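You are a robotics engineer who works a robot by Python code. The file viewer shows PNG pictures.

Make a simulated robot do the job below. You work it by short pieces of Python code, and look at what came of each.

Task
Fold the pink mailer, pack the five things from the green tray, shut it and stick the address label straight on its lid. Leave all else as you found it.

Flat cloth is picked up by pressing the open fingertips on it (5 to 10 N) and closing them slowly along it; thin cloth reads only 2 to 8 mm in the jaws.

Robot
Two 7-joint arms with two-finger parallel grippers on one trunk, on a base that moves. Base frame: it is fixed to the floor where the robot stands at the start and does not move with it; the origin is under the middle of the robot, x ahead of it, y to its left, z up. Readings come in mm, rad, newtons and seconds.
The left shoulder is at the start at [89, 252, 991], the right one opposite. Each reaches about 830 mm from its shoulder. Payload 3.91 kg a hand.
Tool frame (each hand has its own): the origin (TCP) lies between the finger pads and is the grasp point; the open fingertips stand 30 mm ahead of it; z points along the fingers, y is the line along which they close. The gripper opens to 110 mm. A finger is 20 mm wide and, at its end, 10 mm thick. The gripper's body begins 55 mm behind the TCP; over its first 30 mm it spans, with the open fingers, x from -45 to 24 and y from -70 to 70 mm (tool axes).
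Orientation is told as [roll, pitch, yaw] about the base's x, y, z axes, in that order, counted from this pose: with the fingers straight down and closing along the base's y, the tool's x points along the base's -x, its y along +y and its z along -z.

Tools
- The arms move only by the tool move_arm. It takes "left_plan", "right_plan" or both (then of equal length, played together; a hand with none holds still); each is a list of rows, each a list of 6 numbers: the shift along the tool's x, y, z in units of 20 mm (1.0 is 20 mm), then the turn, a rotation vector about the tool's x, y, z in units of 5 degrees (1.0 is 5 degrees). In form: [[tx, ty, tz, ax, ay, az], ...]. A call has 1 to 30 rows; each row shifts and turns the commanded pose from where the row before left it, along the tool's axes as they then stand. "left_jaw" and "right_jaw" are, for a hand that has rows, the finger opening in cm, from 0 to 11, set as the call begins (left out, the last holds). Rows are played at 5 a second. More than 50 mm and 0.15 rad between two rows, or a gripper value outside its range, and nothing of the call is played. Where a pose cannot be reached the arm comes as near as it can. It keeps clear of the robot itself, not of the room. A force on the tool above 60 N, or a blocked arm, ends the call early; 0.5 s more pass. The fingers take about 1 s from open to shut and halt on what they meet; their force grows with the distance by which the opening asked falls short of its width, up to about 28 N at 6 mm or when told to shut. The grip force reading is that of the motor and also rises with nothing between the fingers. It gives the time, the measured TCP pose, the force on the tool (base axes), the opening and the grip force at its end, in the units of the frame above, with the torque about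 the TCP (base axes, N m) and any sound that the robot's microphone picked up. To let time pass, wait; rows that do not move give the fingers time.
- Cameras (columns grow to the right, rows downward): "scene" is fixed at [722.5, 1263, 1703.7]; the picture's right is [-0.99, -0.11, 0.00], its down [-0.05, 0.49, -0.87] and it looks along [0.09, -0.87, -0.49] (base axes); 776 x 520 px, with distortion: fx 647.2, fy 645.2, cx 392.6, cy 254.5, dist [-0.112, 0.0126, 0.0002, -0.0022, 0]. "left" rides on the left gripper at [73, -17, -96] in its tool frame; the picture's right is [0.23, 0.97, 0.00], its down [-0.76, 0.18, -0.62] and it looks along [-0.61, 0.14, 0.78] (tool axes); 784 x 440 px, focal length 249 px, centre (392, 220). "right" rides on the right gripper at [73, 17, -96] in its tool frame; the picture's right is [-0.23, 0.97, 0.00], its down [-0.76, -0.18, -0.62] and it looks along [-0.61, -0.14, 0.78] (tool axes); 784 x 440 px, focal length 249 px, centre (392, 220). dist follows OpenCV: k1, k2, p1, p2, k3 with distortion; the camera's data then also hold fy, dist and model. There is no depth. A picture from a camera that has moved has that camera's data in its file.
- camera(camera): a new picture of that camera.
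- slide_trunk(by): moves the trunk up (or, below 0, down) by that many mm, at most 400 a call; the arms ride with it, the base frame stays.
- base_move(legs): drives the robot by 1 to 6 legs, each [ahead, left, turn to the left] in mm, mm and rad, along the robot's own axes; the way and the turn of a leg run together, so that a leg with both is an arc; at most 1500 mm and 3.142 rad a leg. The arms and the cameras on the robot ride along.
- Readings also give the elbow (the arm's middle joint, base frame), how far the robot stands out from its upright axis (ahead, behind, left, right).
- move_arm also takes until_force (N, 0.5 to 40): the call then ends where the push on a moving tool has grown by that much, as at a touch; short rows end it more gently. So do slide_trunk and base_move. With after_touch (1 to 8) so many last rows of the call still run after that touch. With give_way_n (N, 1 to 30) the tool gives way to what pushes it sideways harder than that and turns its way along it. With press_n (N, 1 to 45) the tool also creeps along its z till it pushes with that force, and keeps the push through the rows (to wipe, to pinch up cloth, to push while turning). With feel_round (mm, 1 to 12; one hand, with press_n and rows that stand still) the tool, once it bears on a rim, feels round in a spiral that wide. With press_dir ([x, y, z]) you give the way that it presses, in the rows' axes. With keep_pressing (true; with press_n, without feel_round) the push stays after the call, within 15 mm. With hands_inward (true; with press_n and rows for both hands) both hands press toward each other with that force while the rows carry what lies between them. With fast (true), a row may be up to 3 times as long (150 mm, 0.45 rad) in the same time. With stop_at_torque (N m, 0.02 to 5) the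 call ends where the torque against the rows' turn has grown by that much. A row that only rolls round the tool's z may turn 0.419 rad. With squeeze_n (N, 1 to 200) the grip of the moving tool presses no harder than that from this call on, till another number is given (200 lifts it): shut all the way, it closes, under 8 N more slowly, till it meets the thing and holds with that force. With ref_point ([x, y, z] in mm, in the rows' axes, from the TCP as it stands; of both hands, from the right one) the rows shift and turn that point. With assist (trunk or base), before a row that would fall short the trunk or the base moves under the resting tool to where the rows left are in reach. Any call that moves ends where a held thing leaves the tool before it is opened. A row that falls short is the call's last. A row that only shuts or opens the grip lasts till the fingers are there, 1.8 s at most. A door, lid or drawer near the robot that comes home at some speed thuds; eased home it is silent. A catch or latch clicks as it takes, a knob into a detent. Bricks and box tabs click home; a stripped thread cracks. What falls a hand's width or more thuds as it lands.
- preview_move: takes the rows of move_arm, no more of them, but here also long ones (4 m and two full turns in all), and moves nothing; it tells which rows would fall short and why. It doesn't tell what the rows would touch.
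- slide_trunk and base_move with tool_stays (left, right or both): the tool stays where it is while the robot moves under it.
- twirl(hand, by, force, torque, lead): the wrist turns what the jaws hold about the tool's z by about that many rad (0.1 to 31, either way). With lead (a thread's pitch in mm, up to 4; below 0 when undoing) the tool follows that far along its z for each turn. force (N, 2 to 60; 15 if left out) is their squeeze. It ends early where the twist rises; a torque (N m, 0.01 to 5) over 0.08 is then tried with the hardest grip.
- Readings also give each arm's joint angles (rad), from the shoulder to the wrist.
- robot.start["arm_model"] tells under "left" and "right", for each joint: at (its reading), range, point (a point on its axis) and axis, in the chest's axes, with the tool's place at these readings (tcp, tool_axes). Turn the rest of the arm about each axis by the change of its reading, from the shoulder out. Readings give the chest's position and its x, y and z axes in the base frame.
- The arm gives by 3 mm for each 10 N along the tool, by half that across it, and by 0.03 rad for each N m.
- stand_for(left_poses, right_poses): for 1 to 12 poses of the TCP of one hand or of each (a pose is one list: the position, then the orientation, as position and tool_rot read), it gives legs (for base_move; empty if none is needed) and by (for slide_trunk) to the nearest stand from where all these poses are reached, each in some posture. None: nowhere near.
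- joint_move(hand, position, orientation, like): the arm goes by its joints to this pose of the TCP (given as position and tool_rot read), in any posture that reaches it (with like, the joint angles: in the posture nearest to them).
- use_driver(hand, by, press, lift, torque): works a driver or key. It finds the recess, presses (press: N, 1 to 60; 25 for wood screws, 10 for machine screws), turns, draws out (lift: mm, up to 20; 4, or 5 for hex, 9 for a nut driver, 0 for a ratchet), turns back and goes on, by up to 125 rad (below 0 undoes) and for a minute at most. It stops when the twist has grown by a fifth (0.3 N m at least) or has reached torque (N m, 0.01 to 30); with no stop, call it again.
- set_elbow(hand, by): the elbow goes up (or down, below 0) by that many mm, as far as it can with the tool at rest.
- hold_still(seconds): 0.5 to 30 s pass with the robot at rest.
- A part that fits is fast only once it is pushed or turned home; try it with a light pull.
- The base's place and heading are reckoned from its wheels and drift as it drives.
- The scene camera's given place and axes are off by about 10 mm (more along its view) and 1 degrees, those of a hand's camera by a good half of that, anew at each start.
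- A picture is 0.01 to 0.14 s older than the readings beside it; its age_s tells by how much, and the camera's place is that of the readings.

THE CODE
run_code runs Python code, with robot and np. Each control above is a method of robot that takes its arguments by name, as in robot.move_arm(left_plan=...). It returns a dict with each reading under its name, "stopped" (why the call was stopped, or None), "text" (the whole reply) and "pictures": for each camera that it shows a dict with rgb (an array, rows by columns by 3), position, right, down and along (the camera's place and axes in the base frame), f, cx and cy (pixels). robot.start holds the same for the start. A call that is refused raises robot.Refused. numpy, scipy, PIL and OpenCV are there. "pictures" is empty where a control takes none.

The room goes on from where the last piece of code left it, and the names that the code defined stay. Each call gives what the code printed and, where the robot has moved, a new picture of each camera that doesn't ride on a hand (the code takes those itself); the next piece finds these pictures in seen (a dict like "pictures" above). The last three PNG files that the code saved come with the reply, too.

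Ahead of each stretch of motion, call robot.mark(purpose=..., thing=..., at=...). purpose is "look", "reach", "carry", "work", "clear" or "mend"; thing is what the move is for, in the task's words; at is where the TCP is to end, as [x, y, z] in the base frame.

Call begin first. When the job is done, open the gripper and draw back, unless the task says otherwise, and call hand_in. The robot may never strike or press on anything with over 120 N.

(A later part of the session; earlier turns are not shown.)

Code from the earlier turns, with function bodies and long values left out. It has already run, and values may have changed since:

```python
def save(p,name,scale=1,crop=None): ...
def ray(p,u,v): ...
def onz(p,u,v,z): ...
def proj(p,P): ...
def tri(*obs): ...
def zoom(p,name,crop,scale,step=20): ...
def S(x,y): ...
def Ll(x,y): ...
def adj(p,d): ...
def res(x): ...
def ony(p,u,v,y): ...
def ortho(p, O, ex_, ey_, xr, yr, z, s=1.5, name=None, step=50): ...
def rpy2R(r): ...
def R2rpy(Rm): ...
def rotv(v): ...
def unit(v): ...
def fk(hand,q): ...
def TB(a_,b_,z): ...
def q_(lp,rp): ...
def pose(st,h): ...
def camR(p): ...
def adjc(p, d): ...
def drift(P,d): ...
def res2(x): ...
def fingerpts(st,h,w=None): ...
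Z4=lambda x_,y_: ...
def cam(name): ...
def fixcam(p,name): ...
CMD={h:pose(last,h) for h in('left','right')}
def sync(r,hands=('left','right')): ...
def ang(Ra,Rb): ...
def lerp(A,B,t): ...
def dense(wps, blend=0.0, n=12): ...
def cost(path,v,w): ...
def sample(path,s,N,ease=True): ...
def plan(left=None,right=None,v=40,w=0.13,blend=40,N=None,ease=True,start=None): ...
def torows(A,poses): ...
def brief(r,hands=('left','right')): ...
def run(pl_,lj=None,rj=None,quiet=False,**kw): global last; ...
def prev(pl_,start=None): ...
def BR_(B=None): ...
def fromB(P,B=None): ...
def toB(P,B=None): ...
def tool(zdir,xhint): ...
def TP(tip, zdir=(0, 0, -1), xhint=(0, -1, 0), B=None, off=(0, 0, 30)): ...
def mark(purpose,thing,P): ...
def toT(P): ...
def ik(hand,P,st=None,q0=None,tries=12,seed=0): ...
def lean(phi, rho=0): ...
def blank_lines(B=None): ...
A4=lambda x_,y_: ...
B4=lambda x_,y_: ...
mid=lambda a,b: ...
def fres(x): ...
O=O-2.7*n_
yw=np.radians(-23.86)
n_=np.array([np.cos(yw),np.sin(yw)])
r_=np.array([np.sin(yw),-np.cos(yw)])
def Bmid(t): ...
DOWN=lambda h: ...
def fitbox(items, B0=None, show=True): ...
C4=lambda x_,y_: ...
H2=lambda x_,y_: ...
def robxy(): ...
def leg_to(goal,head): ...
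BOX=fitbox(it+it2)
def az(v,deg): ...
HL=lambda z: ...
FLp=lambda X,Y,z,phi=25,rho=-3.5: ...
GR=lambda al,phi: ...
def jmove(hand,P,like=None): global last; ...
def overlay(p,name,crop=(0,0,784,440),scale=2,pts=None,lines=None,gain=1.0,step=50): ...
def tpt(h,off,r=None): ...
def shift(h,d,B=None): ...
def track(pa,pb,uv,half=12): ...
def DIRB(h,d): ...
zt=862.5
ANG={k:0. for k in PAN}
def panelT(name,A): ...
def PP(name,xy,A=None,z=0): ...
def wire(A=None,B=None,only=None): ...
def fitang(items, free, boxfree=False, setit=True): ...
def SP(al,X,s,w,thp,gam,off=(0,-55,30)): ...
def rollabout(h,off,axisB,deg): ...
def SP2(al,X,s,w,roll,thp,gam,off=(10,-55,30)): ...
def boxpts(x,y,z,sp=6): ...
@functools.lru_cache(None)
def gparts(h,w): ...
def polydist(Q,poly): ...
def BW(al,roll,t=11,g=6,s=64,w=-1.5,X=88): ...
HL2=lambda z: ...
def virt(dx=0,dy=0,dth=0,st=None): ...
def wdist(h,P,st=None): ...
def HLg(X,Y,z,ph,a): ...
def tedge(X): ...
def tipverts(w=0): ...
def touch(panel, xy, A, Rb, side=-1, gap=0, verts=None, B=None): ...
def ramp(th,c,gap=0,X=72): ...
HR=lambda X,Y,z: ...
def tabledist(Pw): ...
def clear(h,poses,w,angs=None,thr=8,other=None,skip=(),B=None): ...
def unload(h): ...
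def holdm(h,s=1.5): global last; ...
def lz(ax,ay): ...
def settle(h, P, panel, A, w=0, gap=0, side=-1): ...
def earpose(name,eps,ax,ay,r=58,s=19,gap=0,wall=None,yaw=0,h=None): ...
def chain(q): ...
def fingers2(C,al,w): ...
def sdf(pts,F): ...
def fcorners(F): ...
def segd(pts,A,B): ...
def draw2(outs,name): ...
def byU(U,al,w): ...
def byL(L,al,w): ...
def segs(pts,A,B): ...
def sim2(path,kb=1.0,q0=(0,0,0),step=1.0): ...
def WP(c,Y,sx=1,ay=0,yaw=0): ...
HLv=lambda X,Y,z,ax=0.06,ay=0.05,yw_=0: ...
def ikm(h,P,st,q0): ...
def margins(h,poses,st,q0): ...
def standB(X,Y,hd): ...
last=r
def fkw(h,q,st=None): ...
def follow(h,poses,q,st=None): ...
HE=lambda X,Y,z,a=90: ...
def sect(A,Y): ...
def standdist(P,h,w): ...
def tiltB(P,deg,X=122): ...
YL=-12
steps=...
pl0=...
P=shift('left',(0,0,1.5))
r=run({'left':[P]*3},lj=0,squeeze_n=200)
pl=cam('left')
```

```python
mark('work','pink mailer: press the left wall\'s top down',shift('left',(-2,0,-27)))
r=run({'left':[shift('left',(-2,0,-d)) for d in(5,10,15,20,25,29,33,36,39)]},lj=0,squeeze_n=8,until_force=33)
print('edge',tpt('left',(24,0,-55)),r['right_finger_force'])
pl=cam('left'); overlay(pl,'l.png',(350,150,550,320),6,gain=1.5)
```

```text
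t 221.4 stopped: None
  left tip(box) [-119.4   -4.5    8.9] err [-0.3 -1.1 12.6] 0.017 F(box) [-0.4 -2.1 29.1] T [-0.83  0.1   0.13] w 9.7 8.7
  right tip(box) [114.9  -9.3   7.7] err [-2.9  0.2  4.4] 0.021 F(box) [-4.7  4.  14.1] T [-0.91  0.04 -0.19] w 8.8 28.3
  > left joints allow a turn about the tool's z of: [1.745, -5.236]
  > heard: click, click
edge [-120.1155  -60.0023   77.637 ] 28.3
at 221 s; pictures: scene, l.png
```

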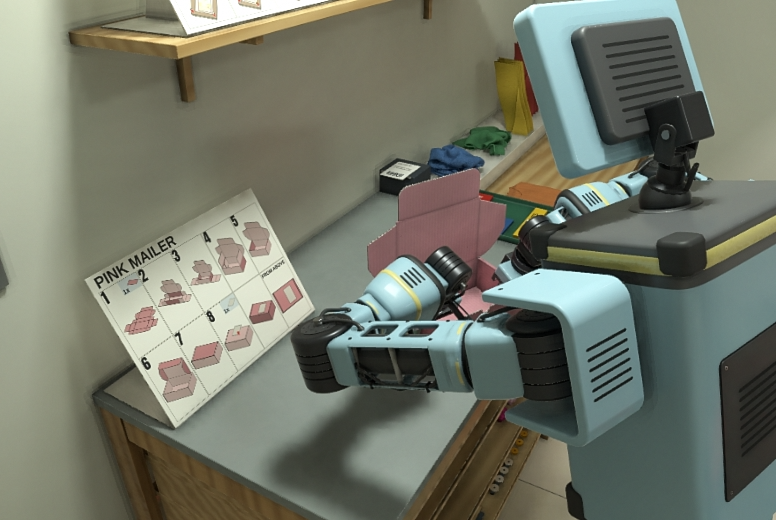

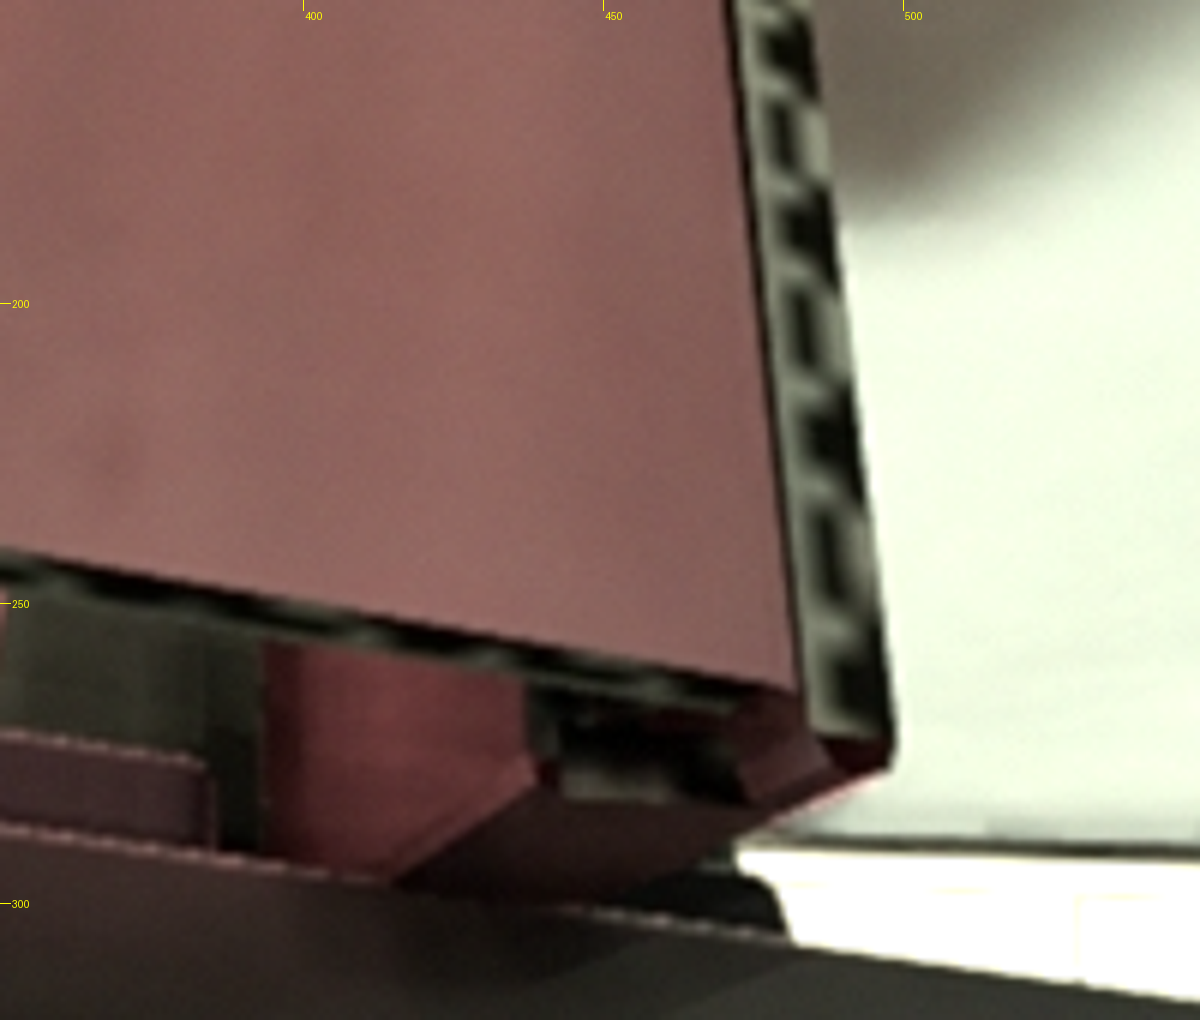

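```python
ANG.update(outL=90,stripL=90,inL=90,efL=90,ebL=90,front=89,back=90,lid=0)
BOX['c']=fromB((-2.3,0,0))[:2]
print(robot.start['stands out'],robot.start['left_position'],robot.start['right_position'])
print('robot',toT(robxy()[0]),np.degrees(robxy()[1]-yw),'box',toT(BOX['c']),np.degrees(BOX['h']-yw))
ps=cam('scene'); zoom(ps,'s.png',(340,130,600,330),5,20)
zoom(robot.start['pictures']['scene'],'s0.png',(0,0,776,520),2,50)
```

```text
[480.0, 321.0, 381.0, 537.0] [431.2, 42.2, 1104.6] [335.0, -272.8, 1173.1]
robot [-336.2011 -307.3691] -26.101919735407783 box [-106.3816  134.6005] -26.39193381834135
at 222 s; pictures: s.png, s0.png
```

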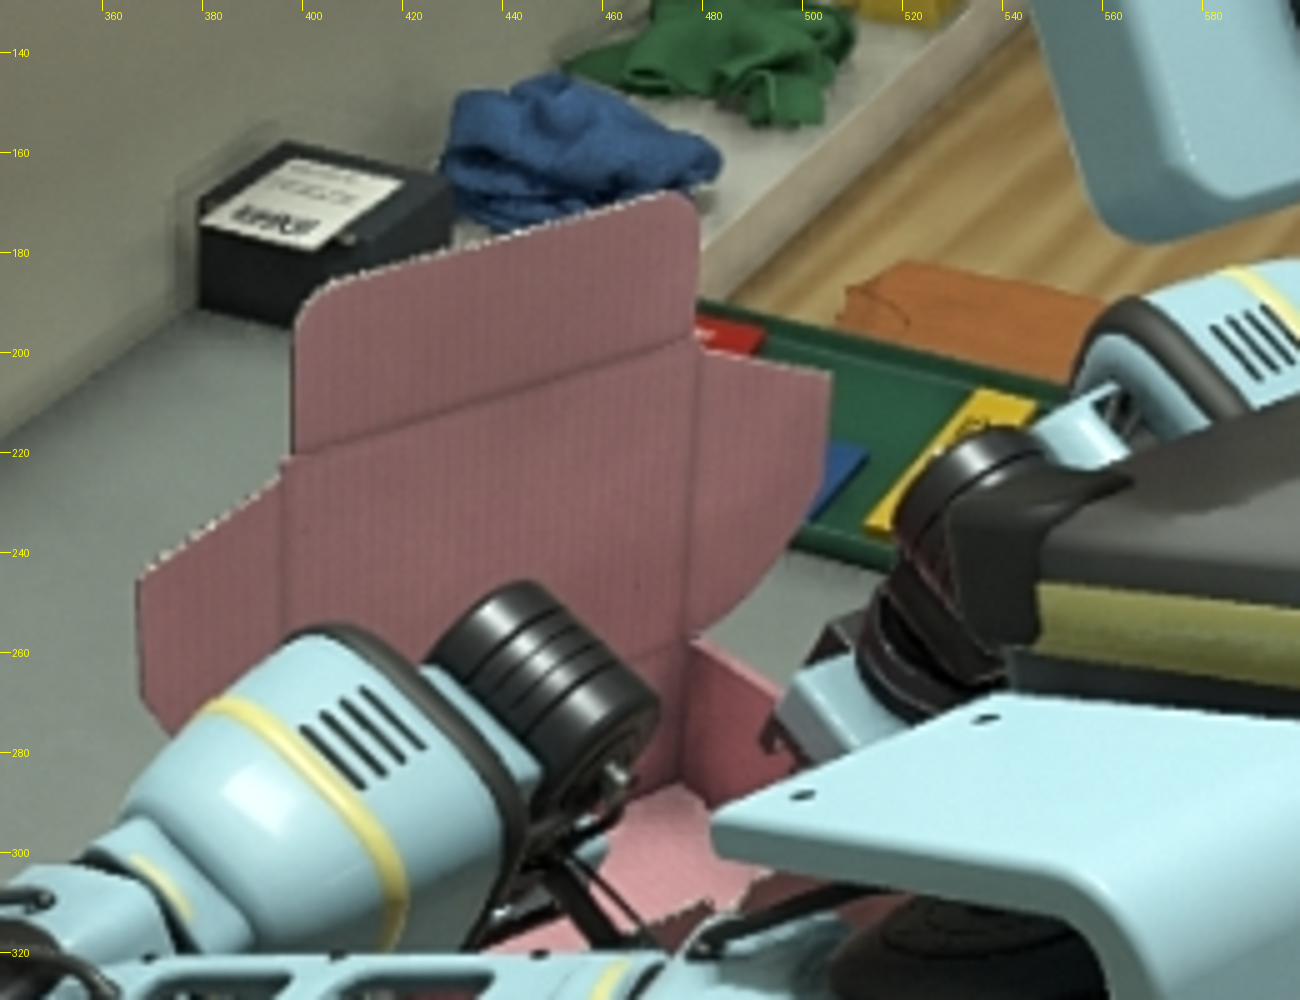

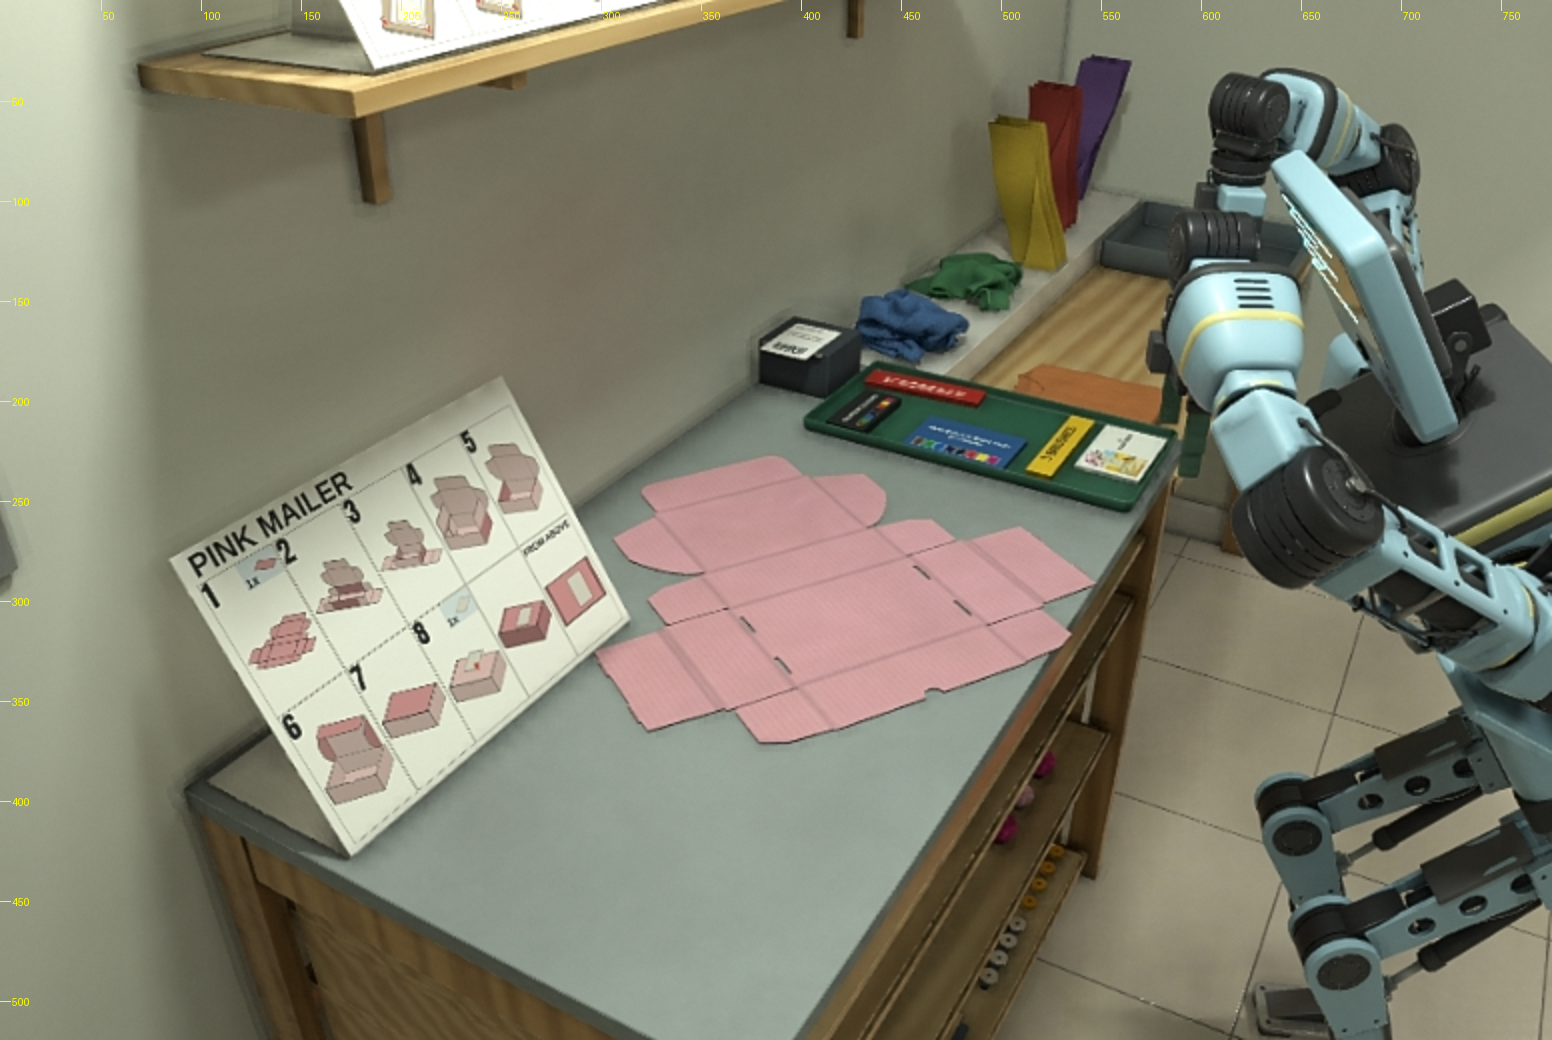

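```python
def liftto(h,dz,dY=0):
    pm=pose(last,h); return (pm[0]+BR_()@np.array([0,dY,dz]),CMD[h][1])
gT=TB(30,-225,0)[:2]; lg=leg_to(gT,yw); print(lg)
mark('carry','pink mailer',TB(37+117,215,zt+35))
Lq=[liftto('left',0),liftto('left',9),liftto('left',18)]; Rq=[liftto('right',0),liftto('right',9),liftto('right',18)]
r=run({'left':Lq,'right':Rq},lj=0,rj=0,squeeze_n=200)
pL0,pR0=pose(r,'left'),pose(r,'right'); rob0=robxy(); BOX0=dict(BOX)
if abs(r['left_contact_force'][2])<8 and abs(r['right_contact_force'][2])<8:
    r=robot.base_move(legs=[lg]); last=r
    rob1=robxy(); dth=rob1[1]-rob0[1]; Rz=rotv([0,0,dth]); c0=np.array([*rob0[0],0]); c1=np.array([*rob1[0],0])
    for h in CMD: CMD[h]=(c1+Rz@(CMD[h][0]-c0),Rz@CMD[h][1])
    BOX['c']=(c1+Rz@(np.array([*BOX['c'],0])-c0))[:2]; BOX['h']+=dth
    brief(r); print('robot',toT(robxy()[0]),np.degrees(robxy()[1]-yw),'box',toT(BOX['c']),np.degrees(BOX['h']-yw))
pl=cam('left'); overlay(pl,'l.png'); pr=cam('right'); overlay(pr,'r.png')
```

```text
[164.35370967445266, -341.0834714700529, 0.45556444047415295]
t 222.6 stopped: None
  left tip(box) [-117.5   -3.6   27. ] err [-0.2  0.7  0. ] 0.009 F(box) [ 2.5 -1.3 -0.9] T [ 0.06 -0.06 -0.04] w 8.8 28.0
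  right tip(box) [118.1  -8.2  24.6] err [ 0.8  0.8 -1.2] 0.012 F(box) [-1.   0.4 -0.3] T [-0.08  0.15 -0.07] w 8.8 28.1
  > left joints allow a turn about the tool's z of: [1.745, -5.411]
  > right joints allow a turn about the tool's z of: [2.793, -4.887]
t 230.0 stopped: stopped in leg 1: the robot was blocked (the scanner: something stands in the base's way); the commanded pose is now the measured one
  left tip(box) [-119.7   -1.6   24.9] err [-2.2  2.7 -2.1] 0.014 F(box) [ 0.5  0.3 -0.9] T [-0.03 -0.01 -0.03] w 8.8 28.3
  right tip(box) [115.5  -9.6  23.7] err [-1.6 -0.6 -2.2] 0.012 F(box) [-0.2  0.4 -0.1] T [-0.01  0.11 -0.01] w 8.8 27.9
  > stops so far: 1
  > stopped in leg 1: the robot was blocked (the scanner: something stands in the base's way); the commanded pose is now the measured one
robot [ -15.5279 -252.9007] -4.444115079462666 box [ 34.9531 242.6856] -4.734129162396233
at 230 s; pictures: scene, l.png, r.png
```

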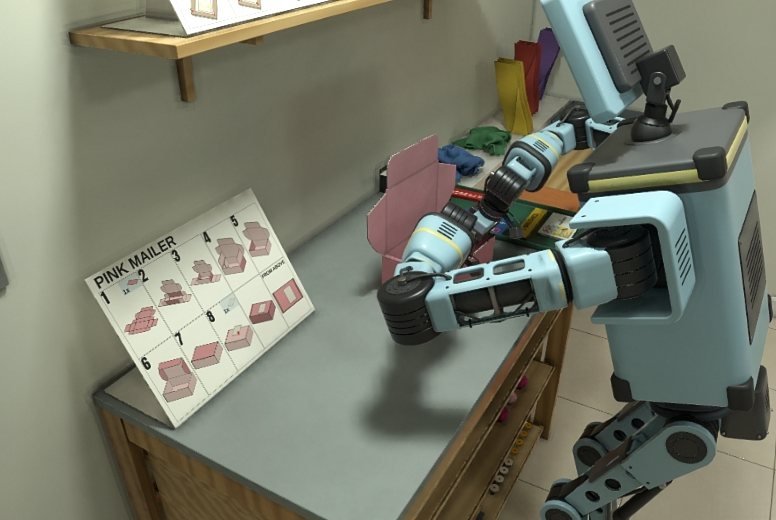

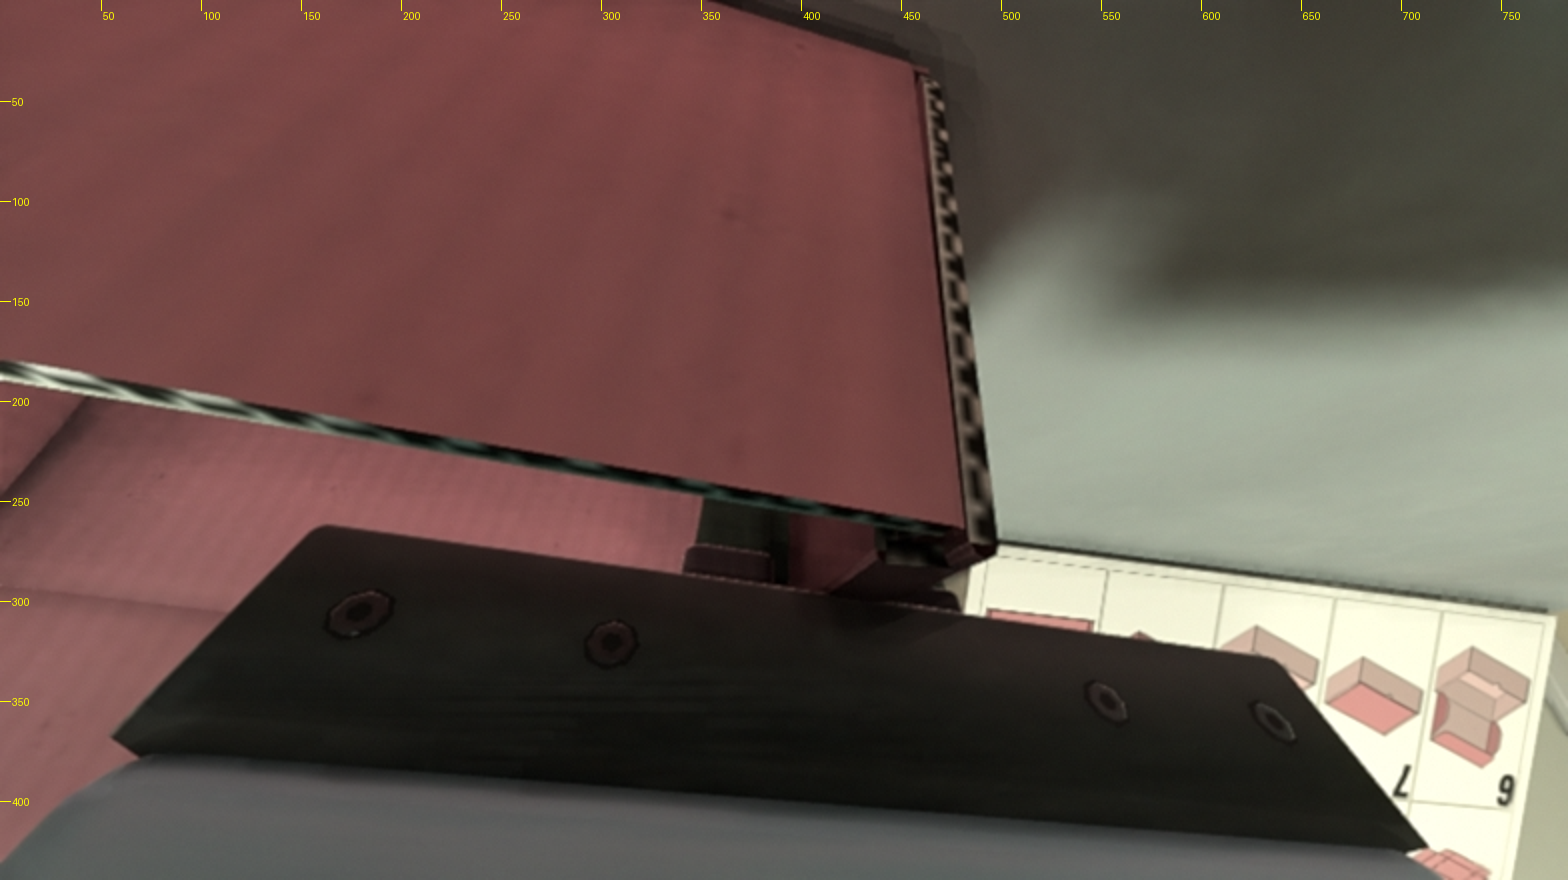

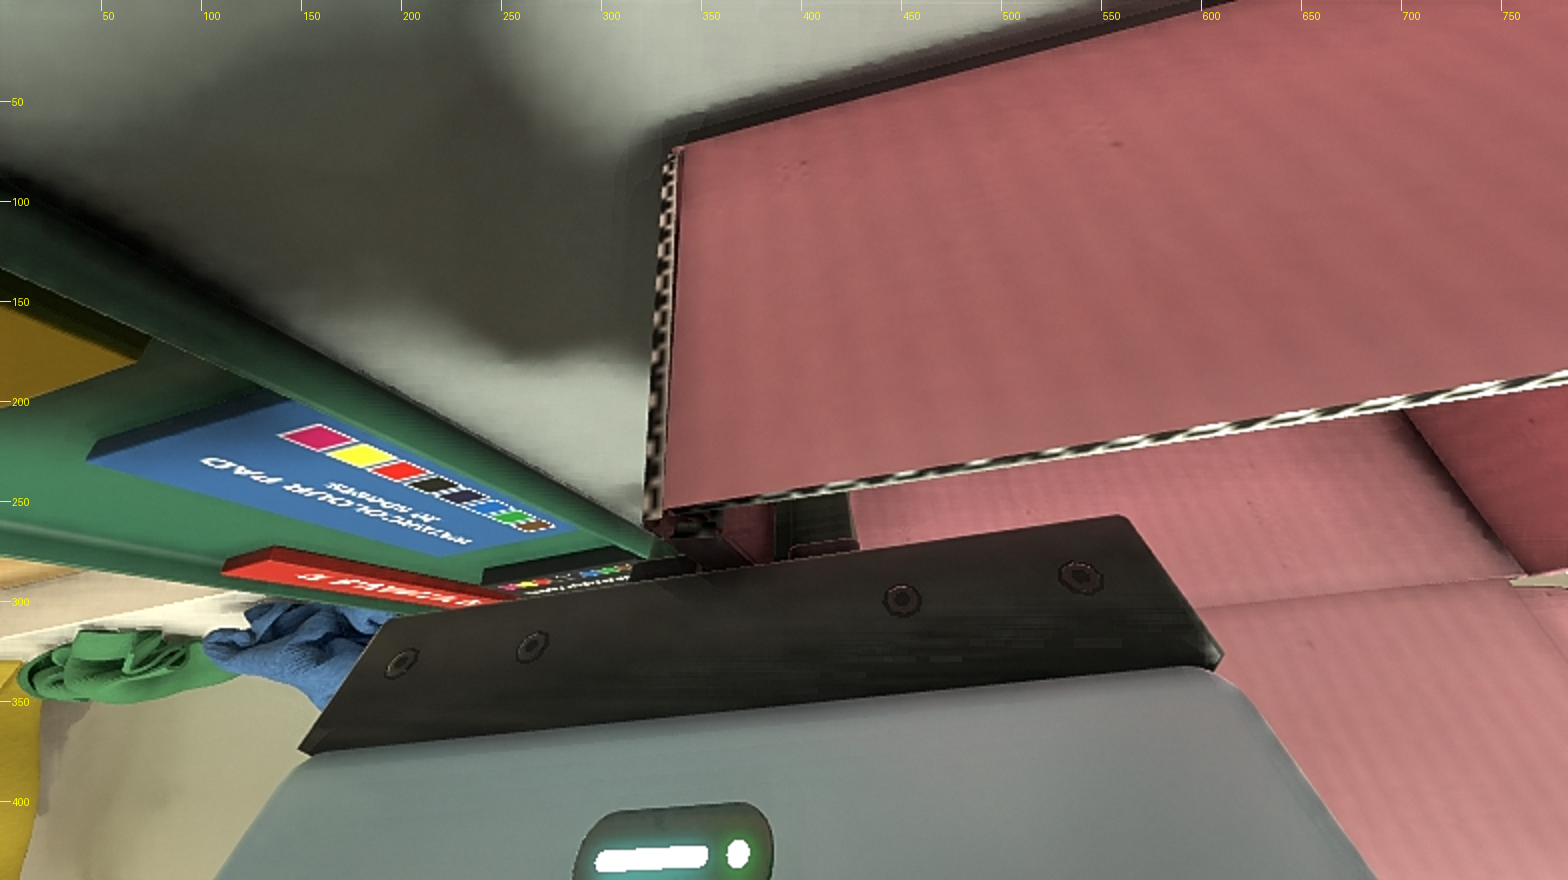

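```python
sync(last)
def boxmove(P,B0,B1,dz):
    Rz=rotv([0,0,B1['h']-B0['h']]); return (np.array([*B1['c'],dz])+Rz@(P[0]-np.array([*B0['c'],0])),Rz@P[1])
B0=dict(BOX); B0['c']=fromB((-2,1,0))[:2]; B1={'c':TB(45,190,0)[:2],'h':yw}
wl=[boxmove(CMD['left'],B0,B1,-4),boxmove(CMD['left'],B0,B1,-17.5)]; wr=[boxmove(CMD['right'],B0,B1,-4),boxmove(CMD['right'],B0,B1,-17.5)]
ks=[0.12,0.38,0.68,0.92,1,1]; dzs=[0,0,-2,-7,-13,-18]
Bs=[{'c':B0['c']+(B1['c']-B0['c'])*k,'h':B0['h']+(B1['h']-B0['h'])*k} for k in ks]
p={h:[boxmove(CMD[h],B0,B,dz) for B,dz in zip(Bs,dzs)] for h in CMD}; prev(p)
mark('carry','pink mailer',p['right'][-1])
BOX.update(B1)
r=run(p)
Cc=np.array(last['chest axes']).T
a_,Rm,js=fk('right',[1.5,0.3,0,0.03,0,0,0]); print([np.linalg.norm(js[i]-js[1]).round() for i in range(7)],np.linalg.norm(a_-js[5]).round(),np.round(js[1]))
```

```text
6 rows: every row is in reach
t 231.6 stopped: None
  left tip(box) [-118.5   -4.2    8.5] err [-1.  -1.4  1.7] 0.011 F(box) [-1.1  0.9  3.2] T [-0.42 -0.1   0.05] w 8.8 27.5
  right tip(box) [116.2 -11.1  10.3] err [-1.5 -0.2  4.8] 0.011 F(box) [-0.5  2.3 12.1] T [-0.4  -0.16  0.01] w 8.8 28.1
  > left joints allow a turn about the tool's z of: [2.094, -5.061]
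  > right joints allow a turn about the tool's z of: [2.793, -5.061]
  > stops so far: 1
[np.float64(70.0), np.float64(0.0), np.float64(100.0), np.float64(334.0), np.float64(432.0), np.float64(641.0), np.float64(696.0)] 190.0 [  20. -252.    0.]
at 232 s; pictures: scene
```

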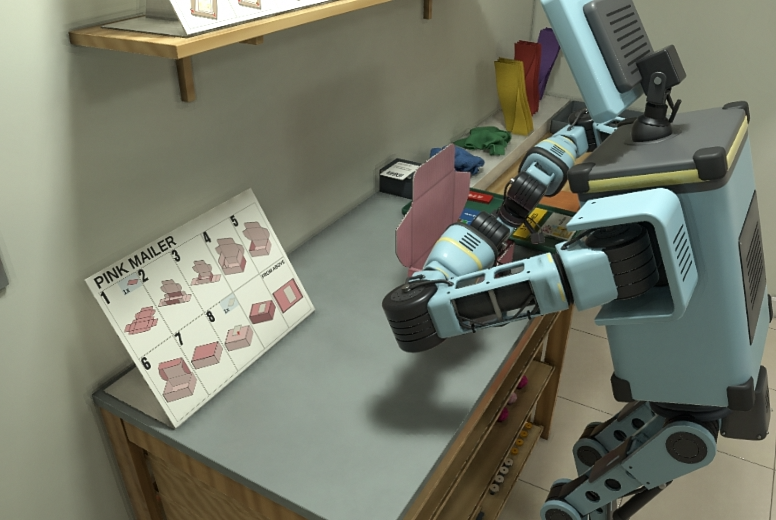

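```python
def up(h,d): return (CMD[h][0]-d*CMD[h][1][:,2],CMD[h][1])
Lw=TP((-168,-25,135),lz(0.7,0.12),(0,-1,0))
Rw=TP((165,-60,185),(0,0,-1),(0,-1,0))
p=plan(left=[TP((-119,-20,92),lz(0.1,0.3)),Lw],right=[TP((118,-25,95),lz(0,0.3)),Rw],v=30,w=0.12,blend=20)
clear('left',p['left'],32,thr=8); clear('right',p['right'],32,thr=8); prev(p)
p={h:[liftto(h,1)]*2+p[h] for h in p}
mark('clear','pink mailer',Rw)
r=run(p,lj=32,rj=32)
pl=cam('left'); overlay(pl,'l.png',lines=wire()); pr0=cam('right'); overlay(pr0,'r0.png',lines=wire())
```

```text
left clear | n 9
   right clear | n 9
9 rows: every row is in reach
t 234.8 stopped: None
  left tip(box) [-168.9  -25.8  134. ] err [-0.9 -0.9 -1.1] 0.004 F(box) [-0.5 -0.2  0.3] T [ 0.   -0.05 -0.02] w 31.8 0.2
  right tip(box) [164.6 -58.9 186.9] err [-0.5  1.   1.9] 0.003 F(box) [0.6 0.4 0. ] T [-0.   -0.02 -0.01] w 32.0 0.1
  > left joints allow a turn about the tool's z of: [1.047, -4.887]
  > right joints allow a turn about the tool's z of: [1.745, -4.189]
  > stops so far: 1
at 235 s; pictures: scene, l.png, r0.png
```

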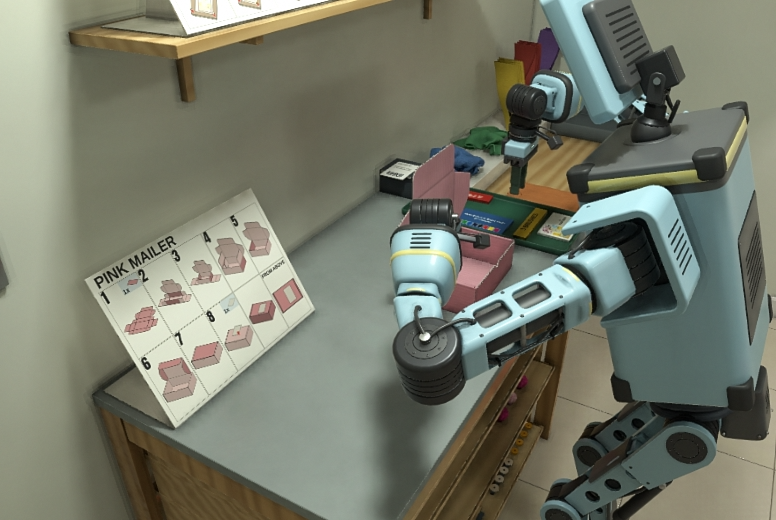

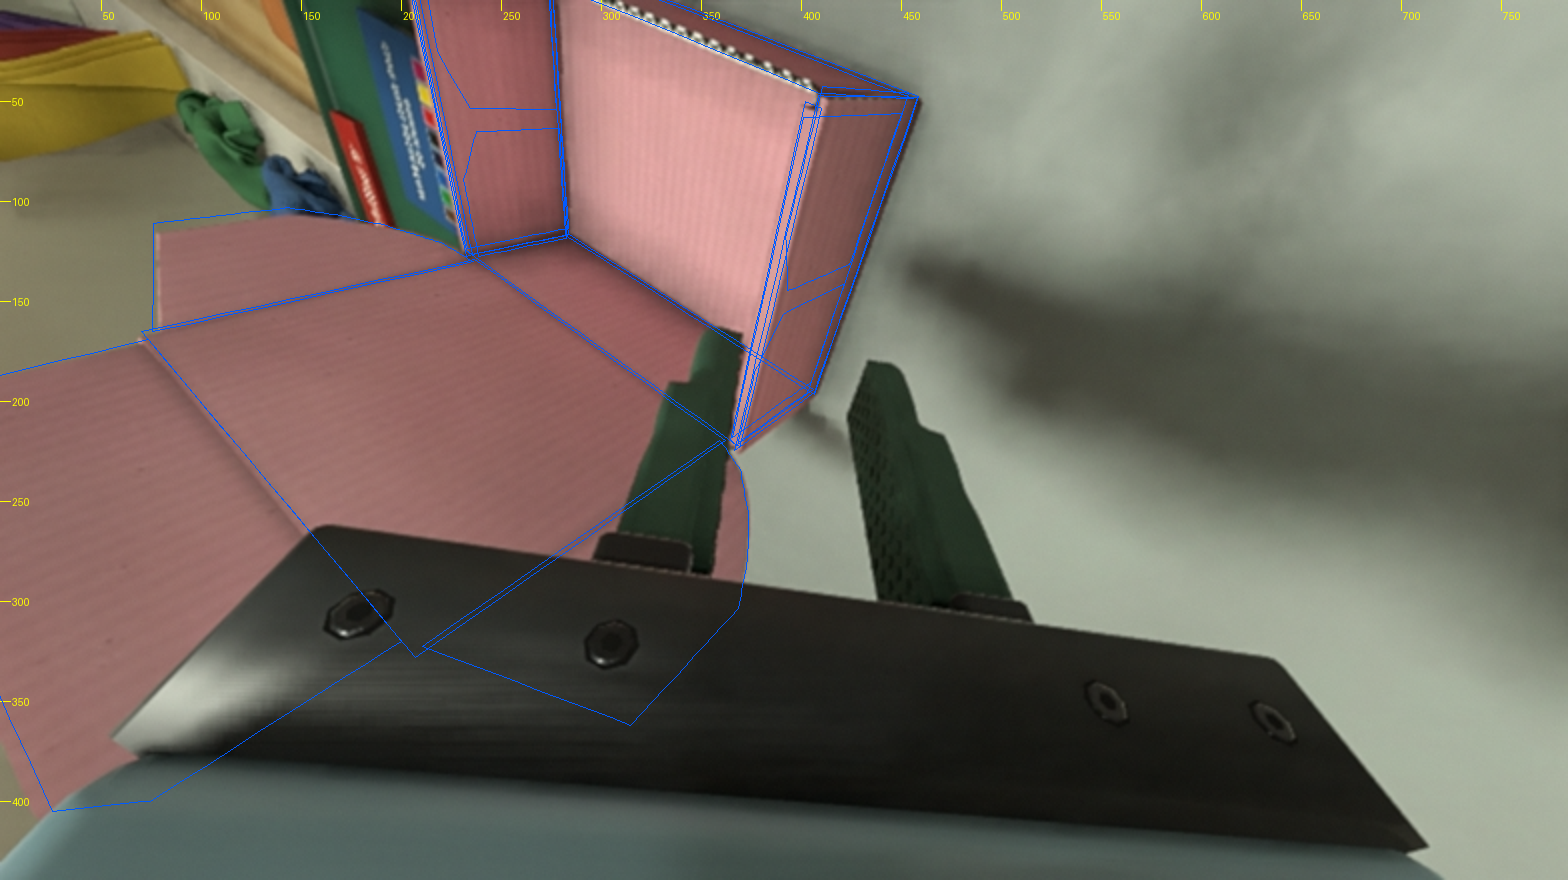

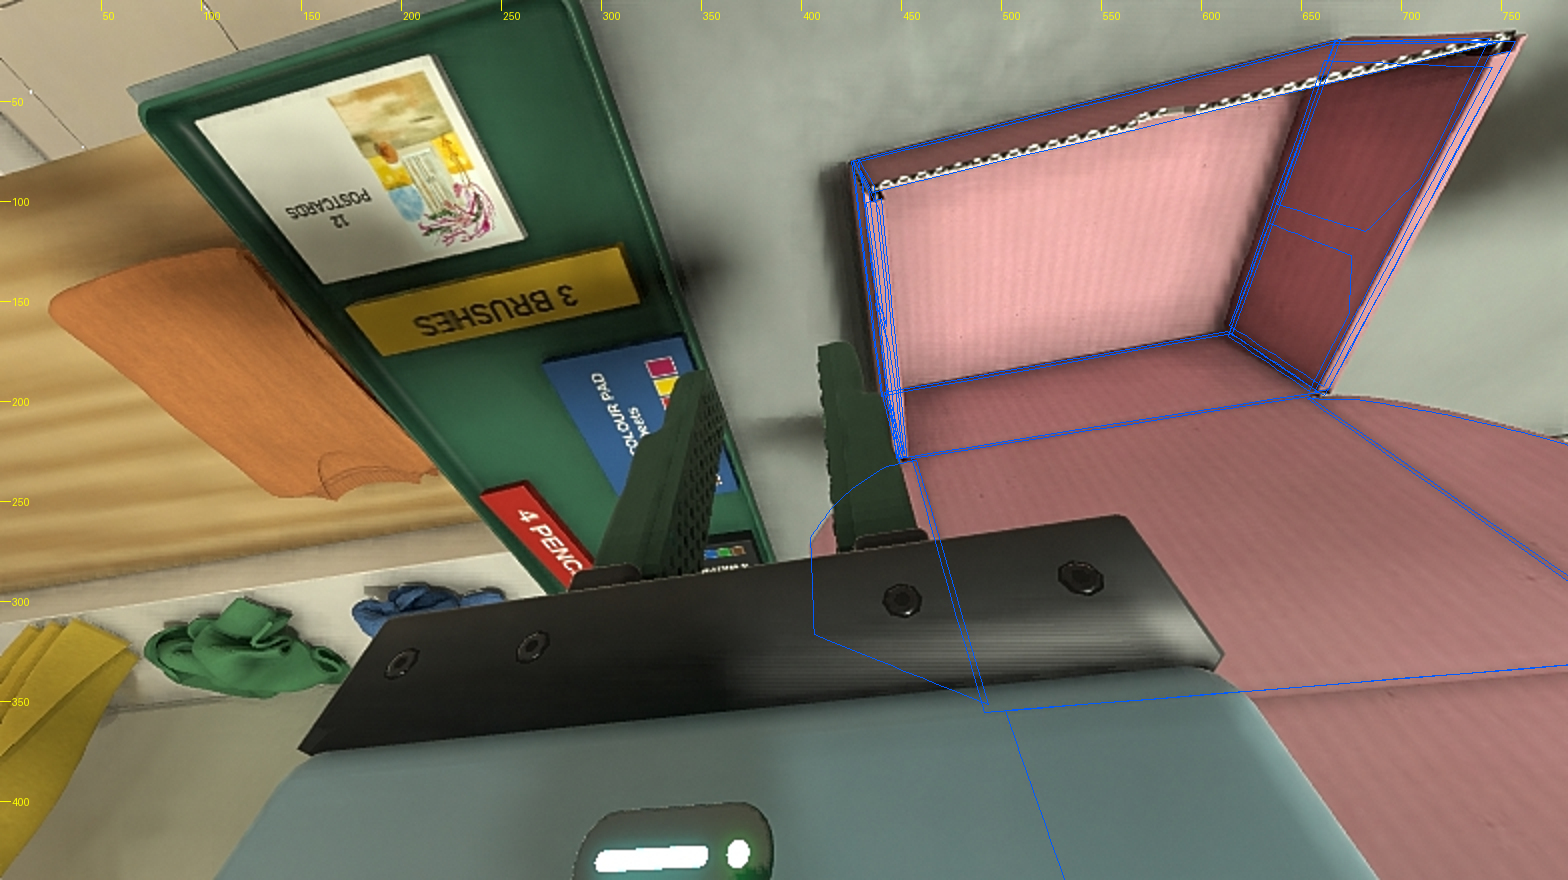

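```python
lg=leg_to(TB(130,-256,0)[:2],yw); print(lg)
mark('reach','blue watercolour pad',TB(325,144,zt+217))
r=robot.base_move(legs=[lg],tool_stays='left'); last=r; sync(r); brief(r)
print('robot',toT(robxy()[0]),np.degrees(robxy()[1]-yw),toT(CMD['right'][0]))
pl=cam('left'); overlay(pl,'l.png',lines=wire()); pr1=cam('right'); overlay(pr1,'r.png',lines=wire())
im=ortho(pr1,O,r_,n_,(230,580),(-20,560),zt+8,s=2,name='o.png')
```

```text
[2.546181049614033, -145.5751650694624, 0.07756444047415295]
t 238.4 stopped: None
  left tip(box) [-168.9  -25.7  134. ] err [0. 0. 0.] 0.0 F(box) [-0.8 -1.1 -0.2] T [0.01 0.   0.  ] w 31.8 0.0
  right tip(box) [280.1 -48.8 186.7] err [0. 0. 0.] 0.0 F(box) [ 0.3 -0.3 -0.2] T [-0.02 -0.04  0.  ] w 32.0 0.1
  > stops so far: 1
robot [ 126.6155 -255.8558] -0.3761147340338207 [325.0849 141.1557]
at 238 s; pictures: scene, l.png, r.png, o.png
```

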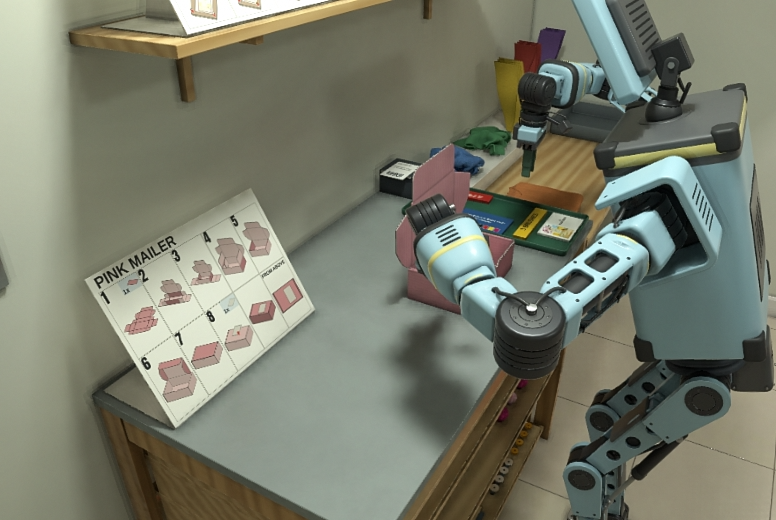

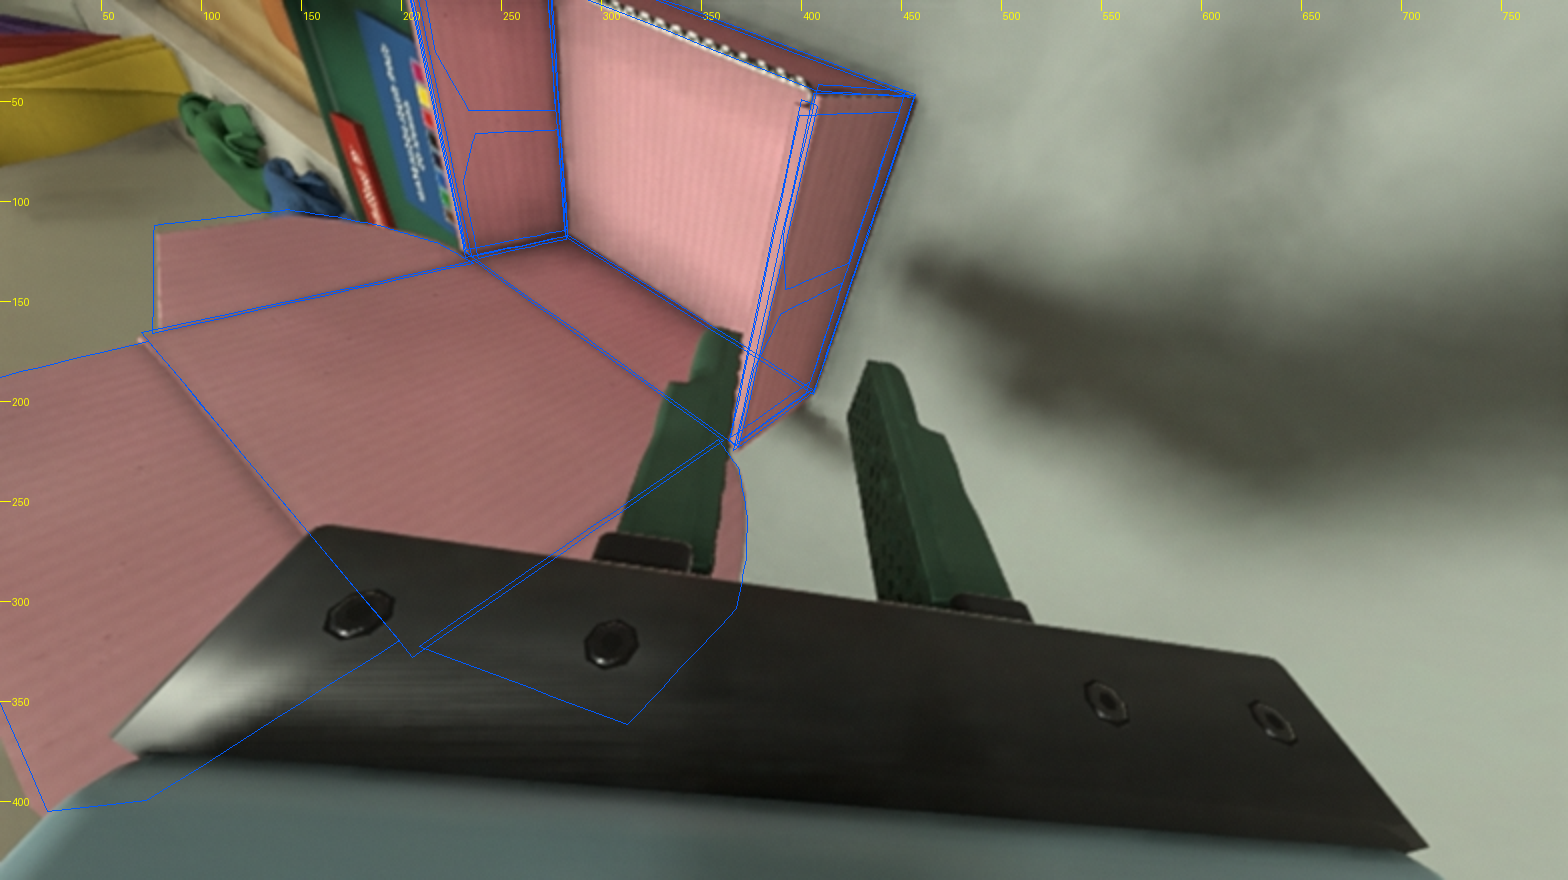

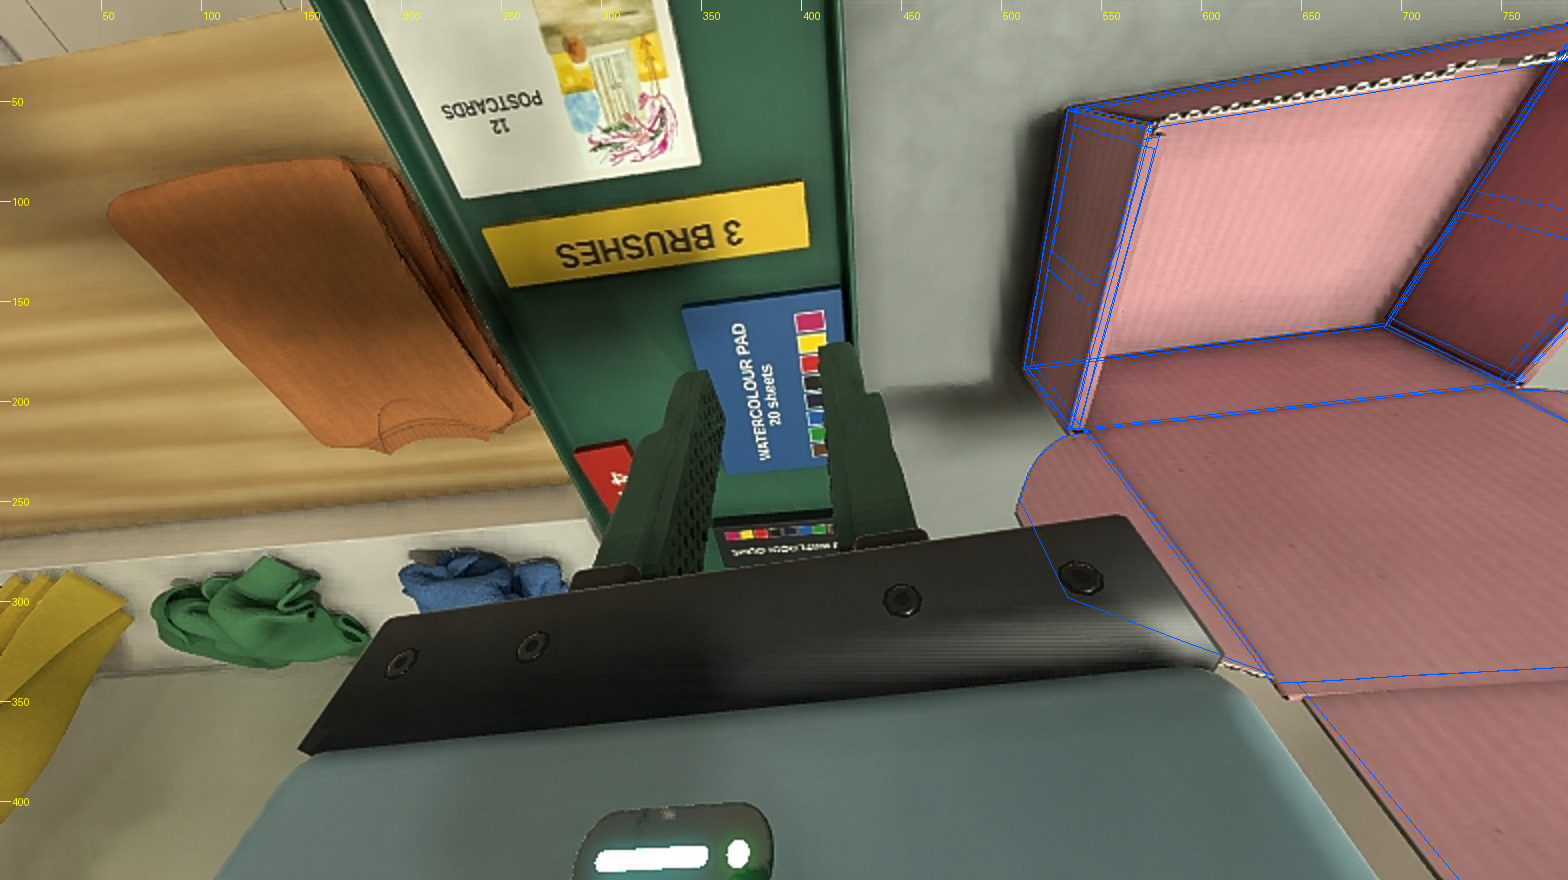

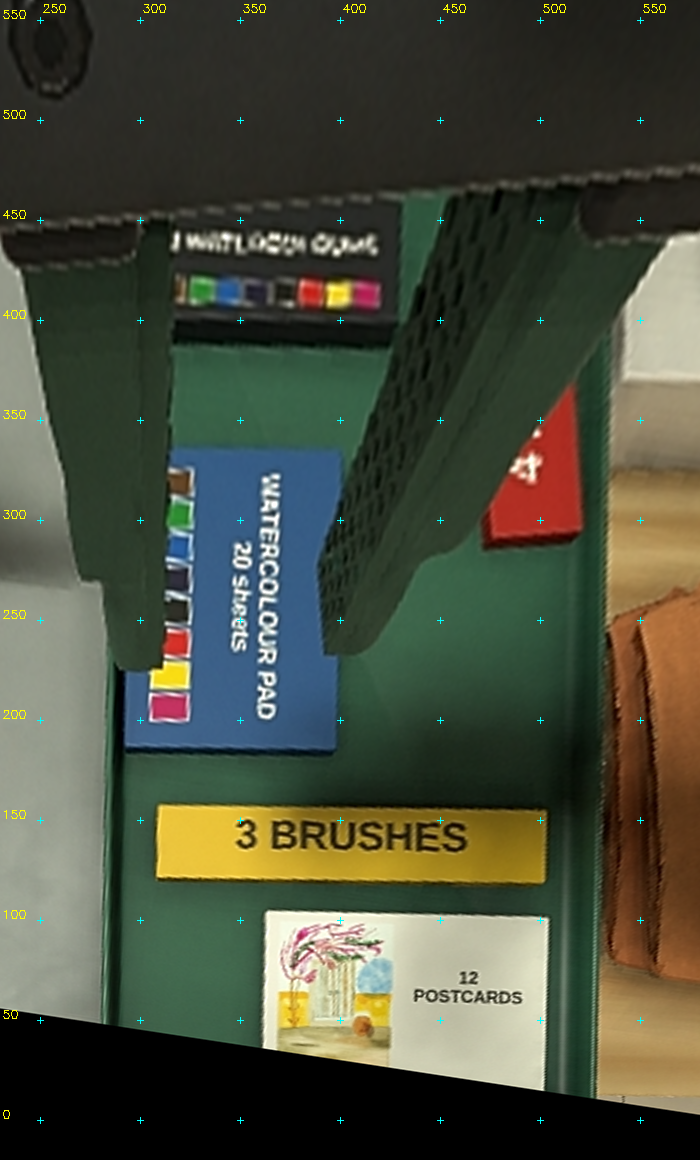

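```python
zoom(pr0,'r0.png',(60,0,400,300),4.4,20); zoom(pr1,'r1.png',(160,0,460,300),4.4,20)
zoom(cam('scene'),'s.png',(440,180,600,265),9,10)
```

```text
at 238 s; pictures: r0.png, r1.png, s.png
```

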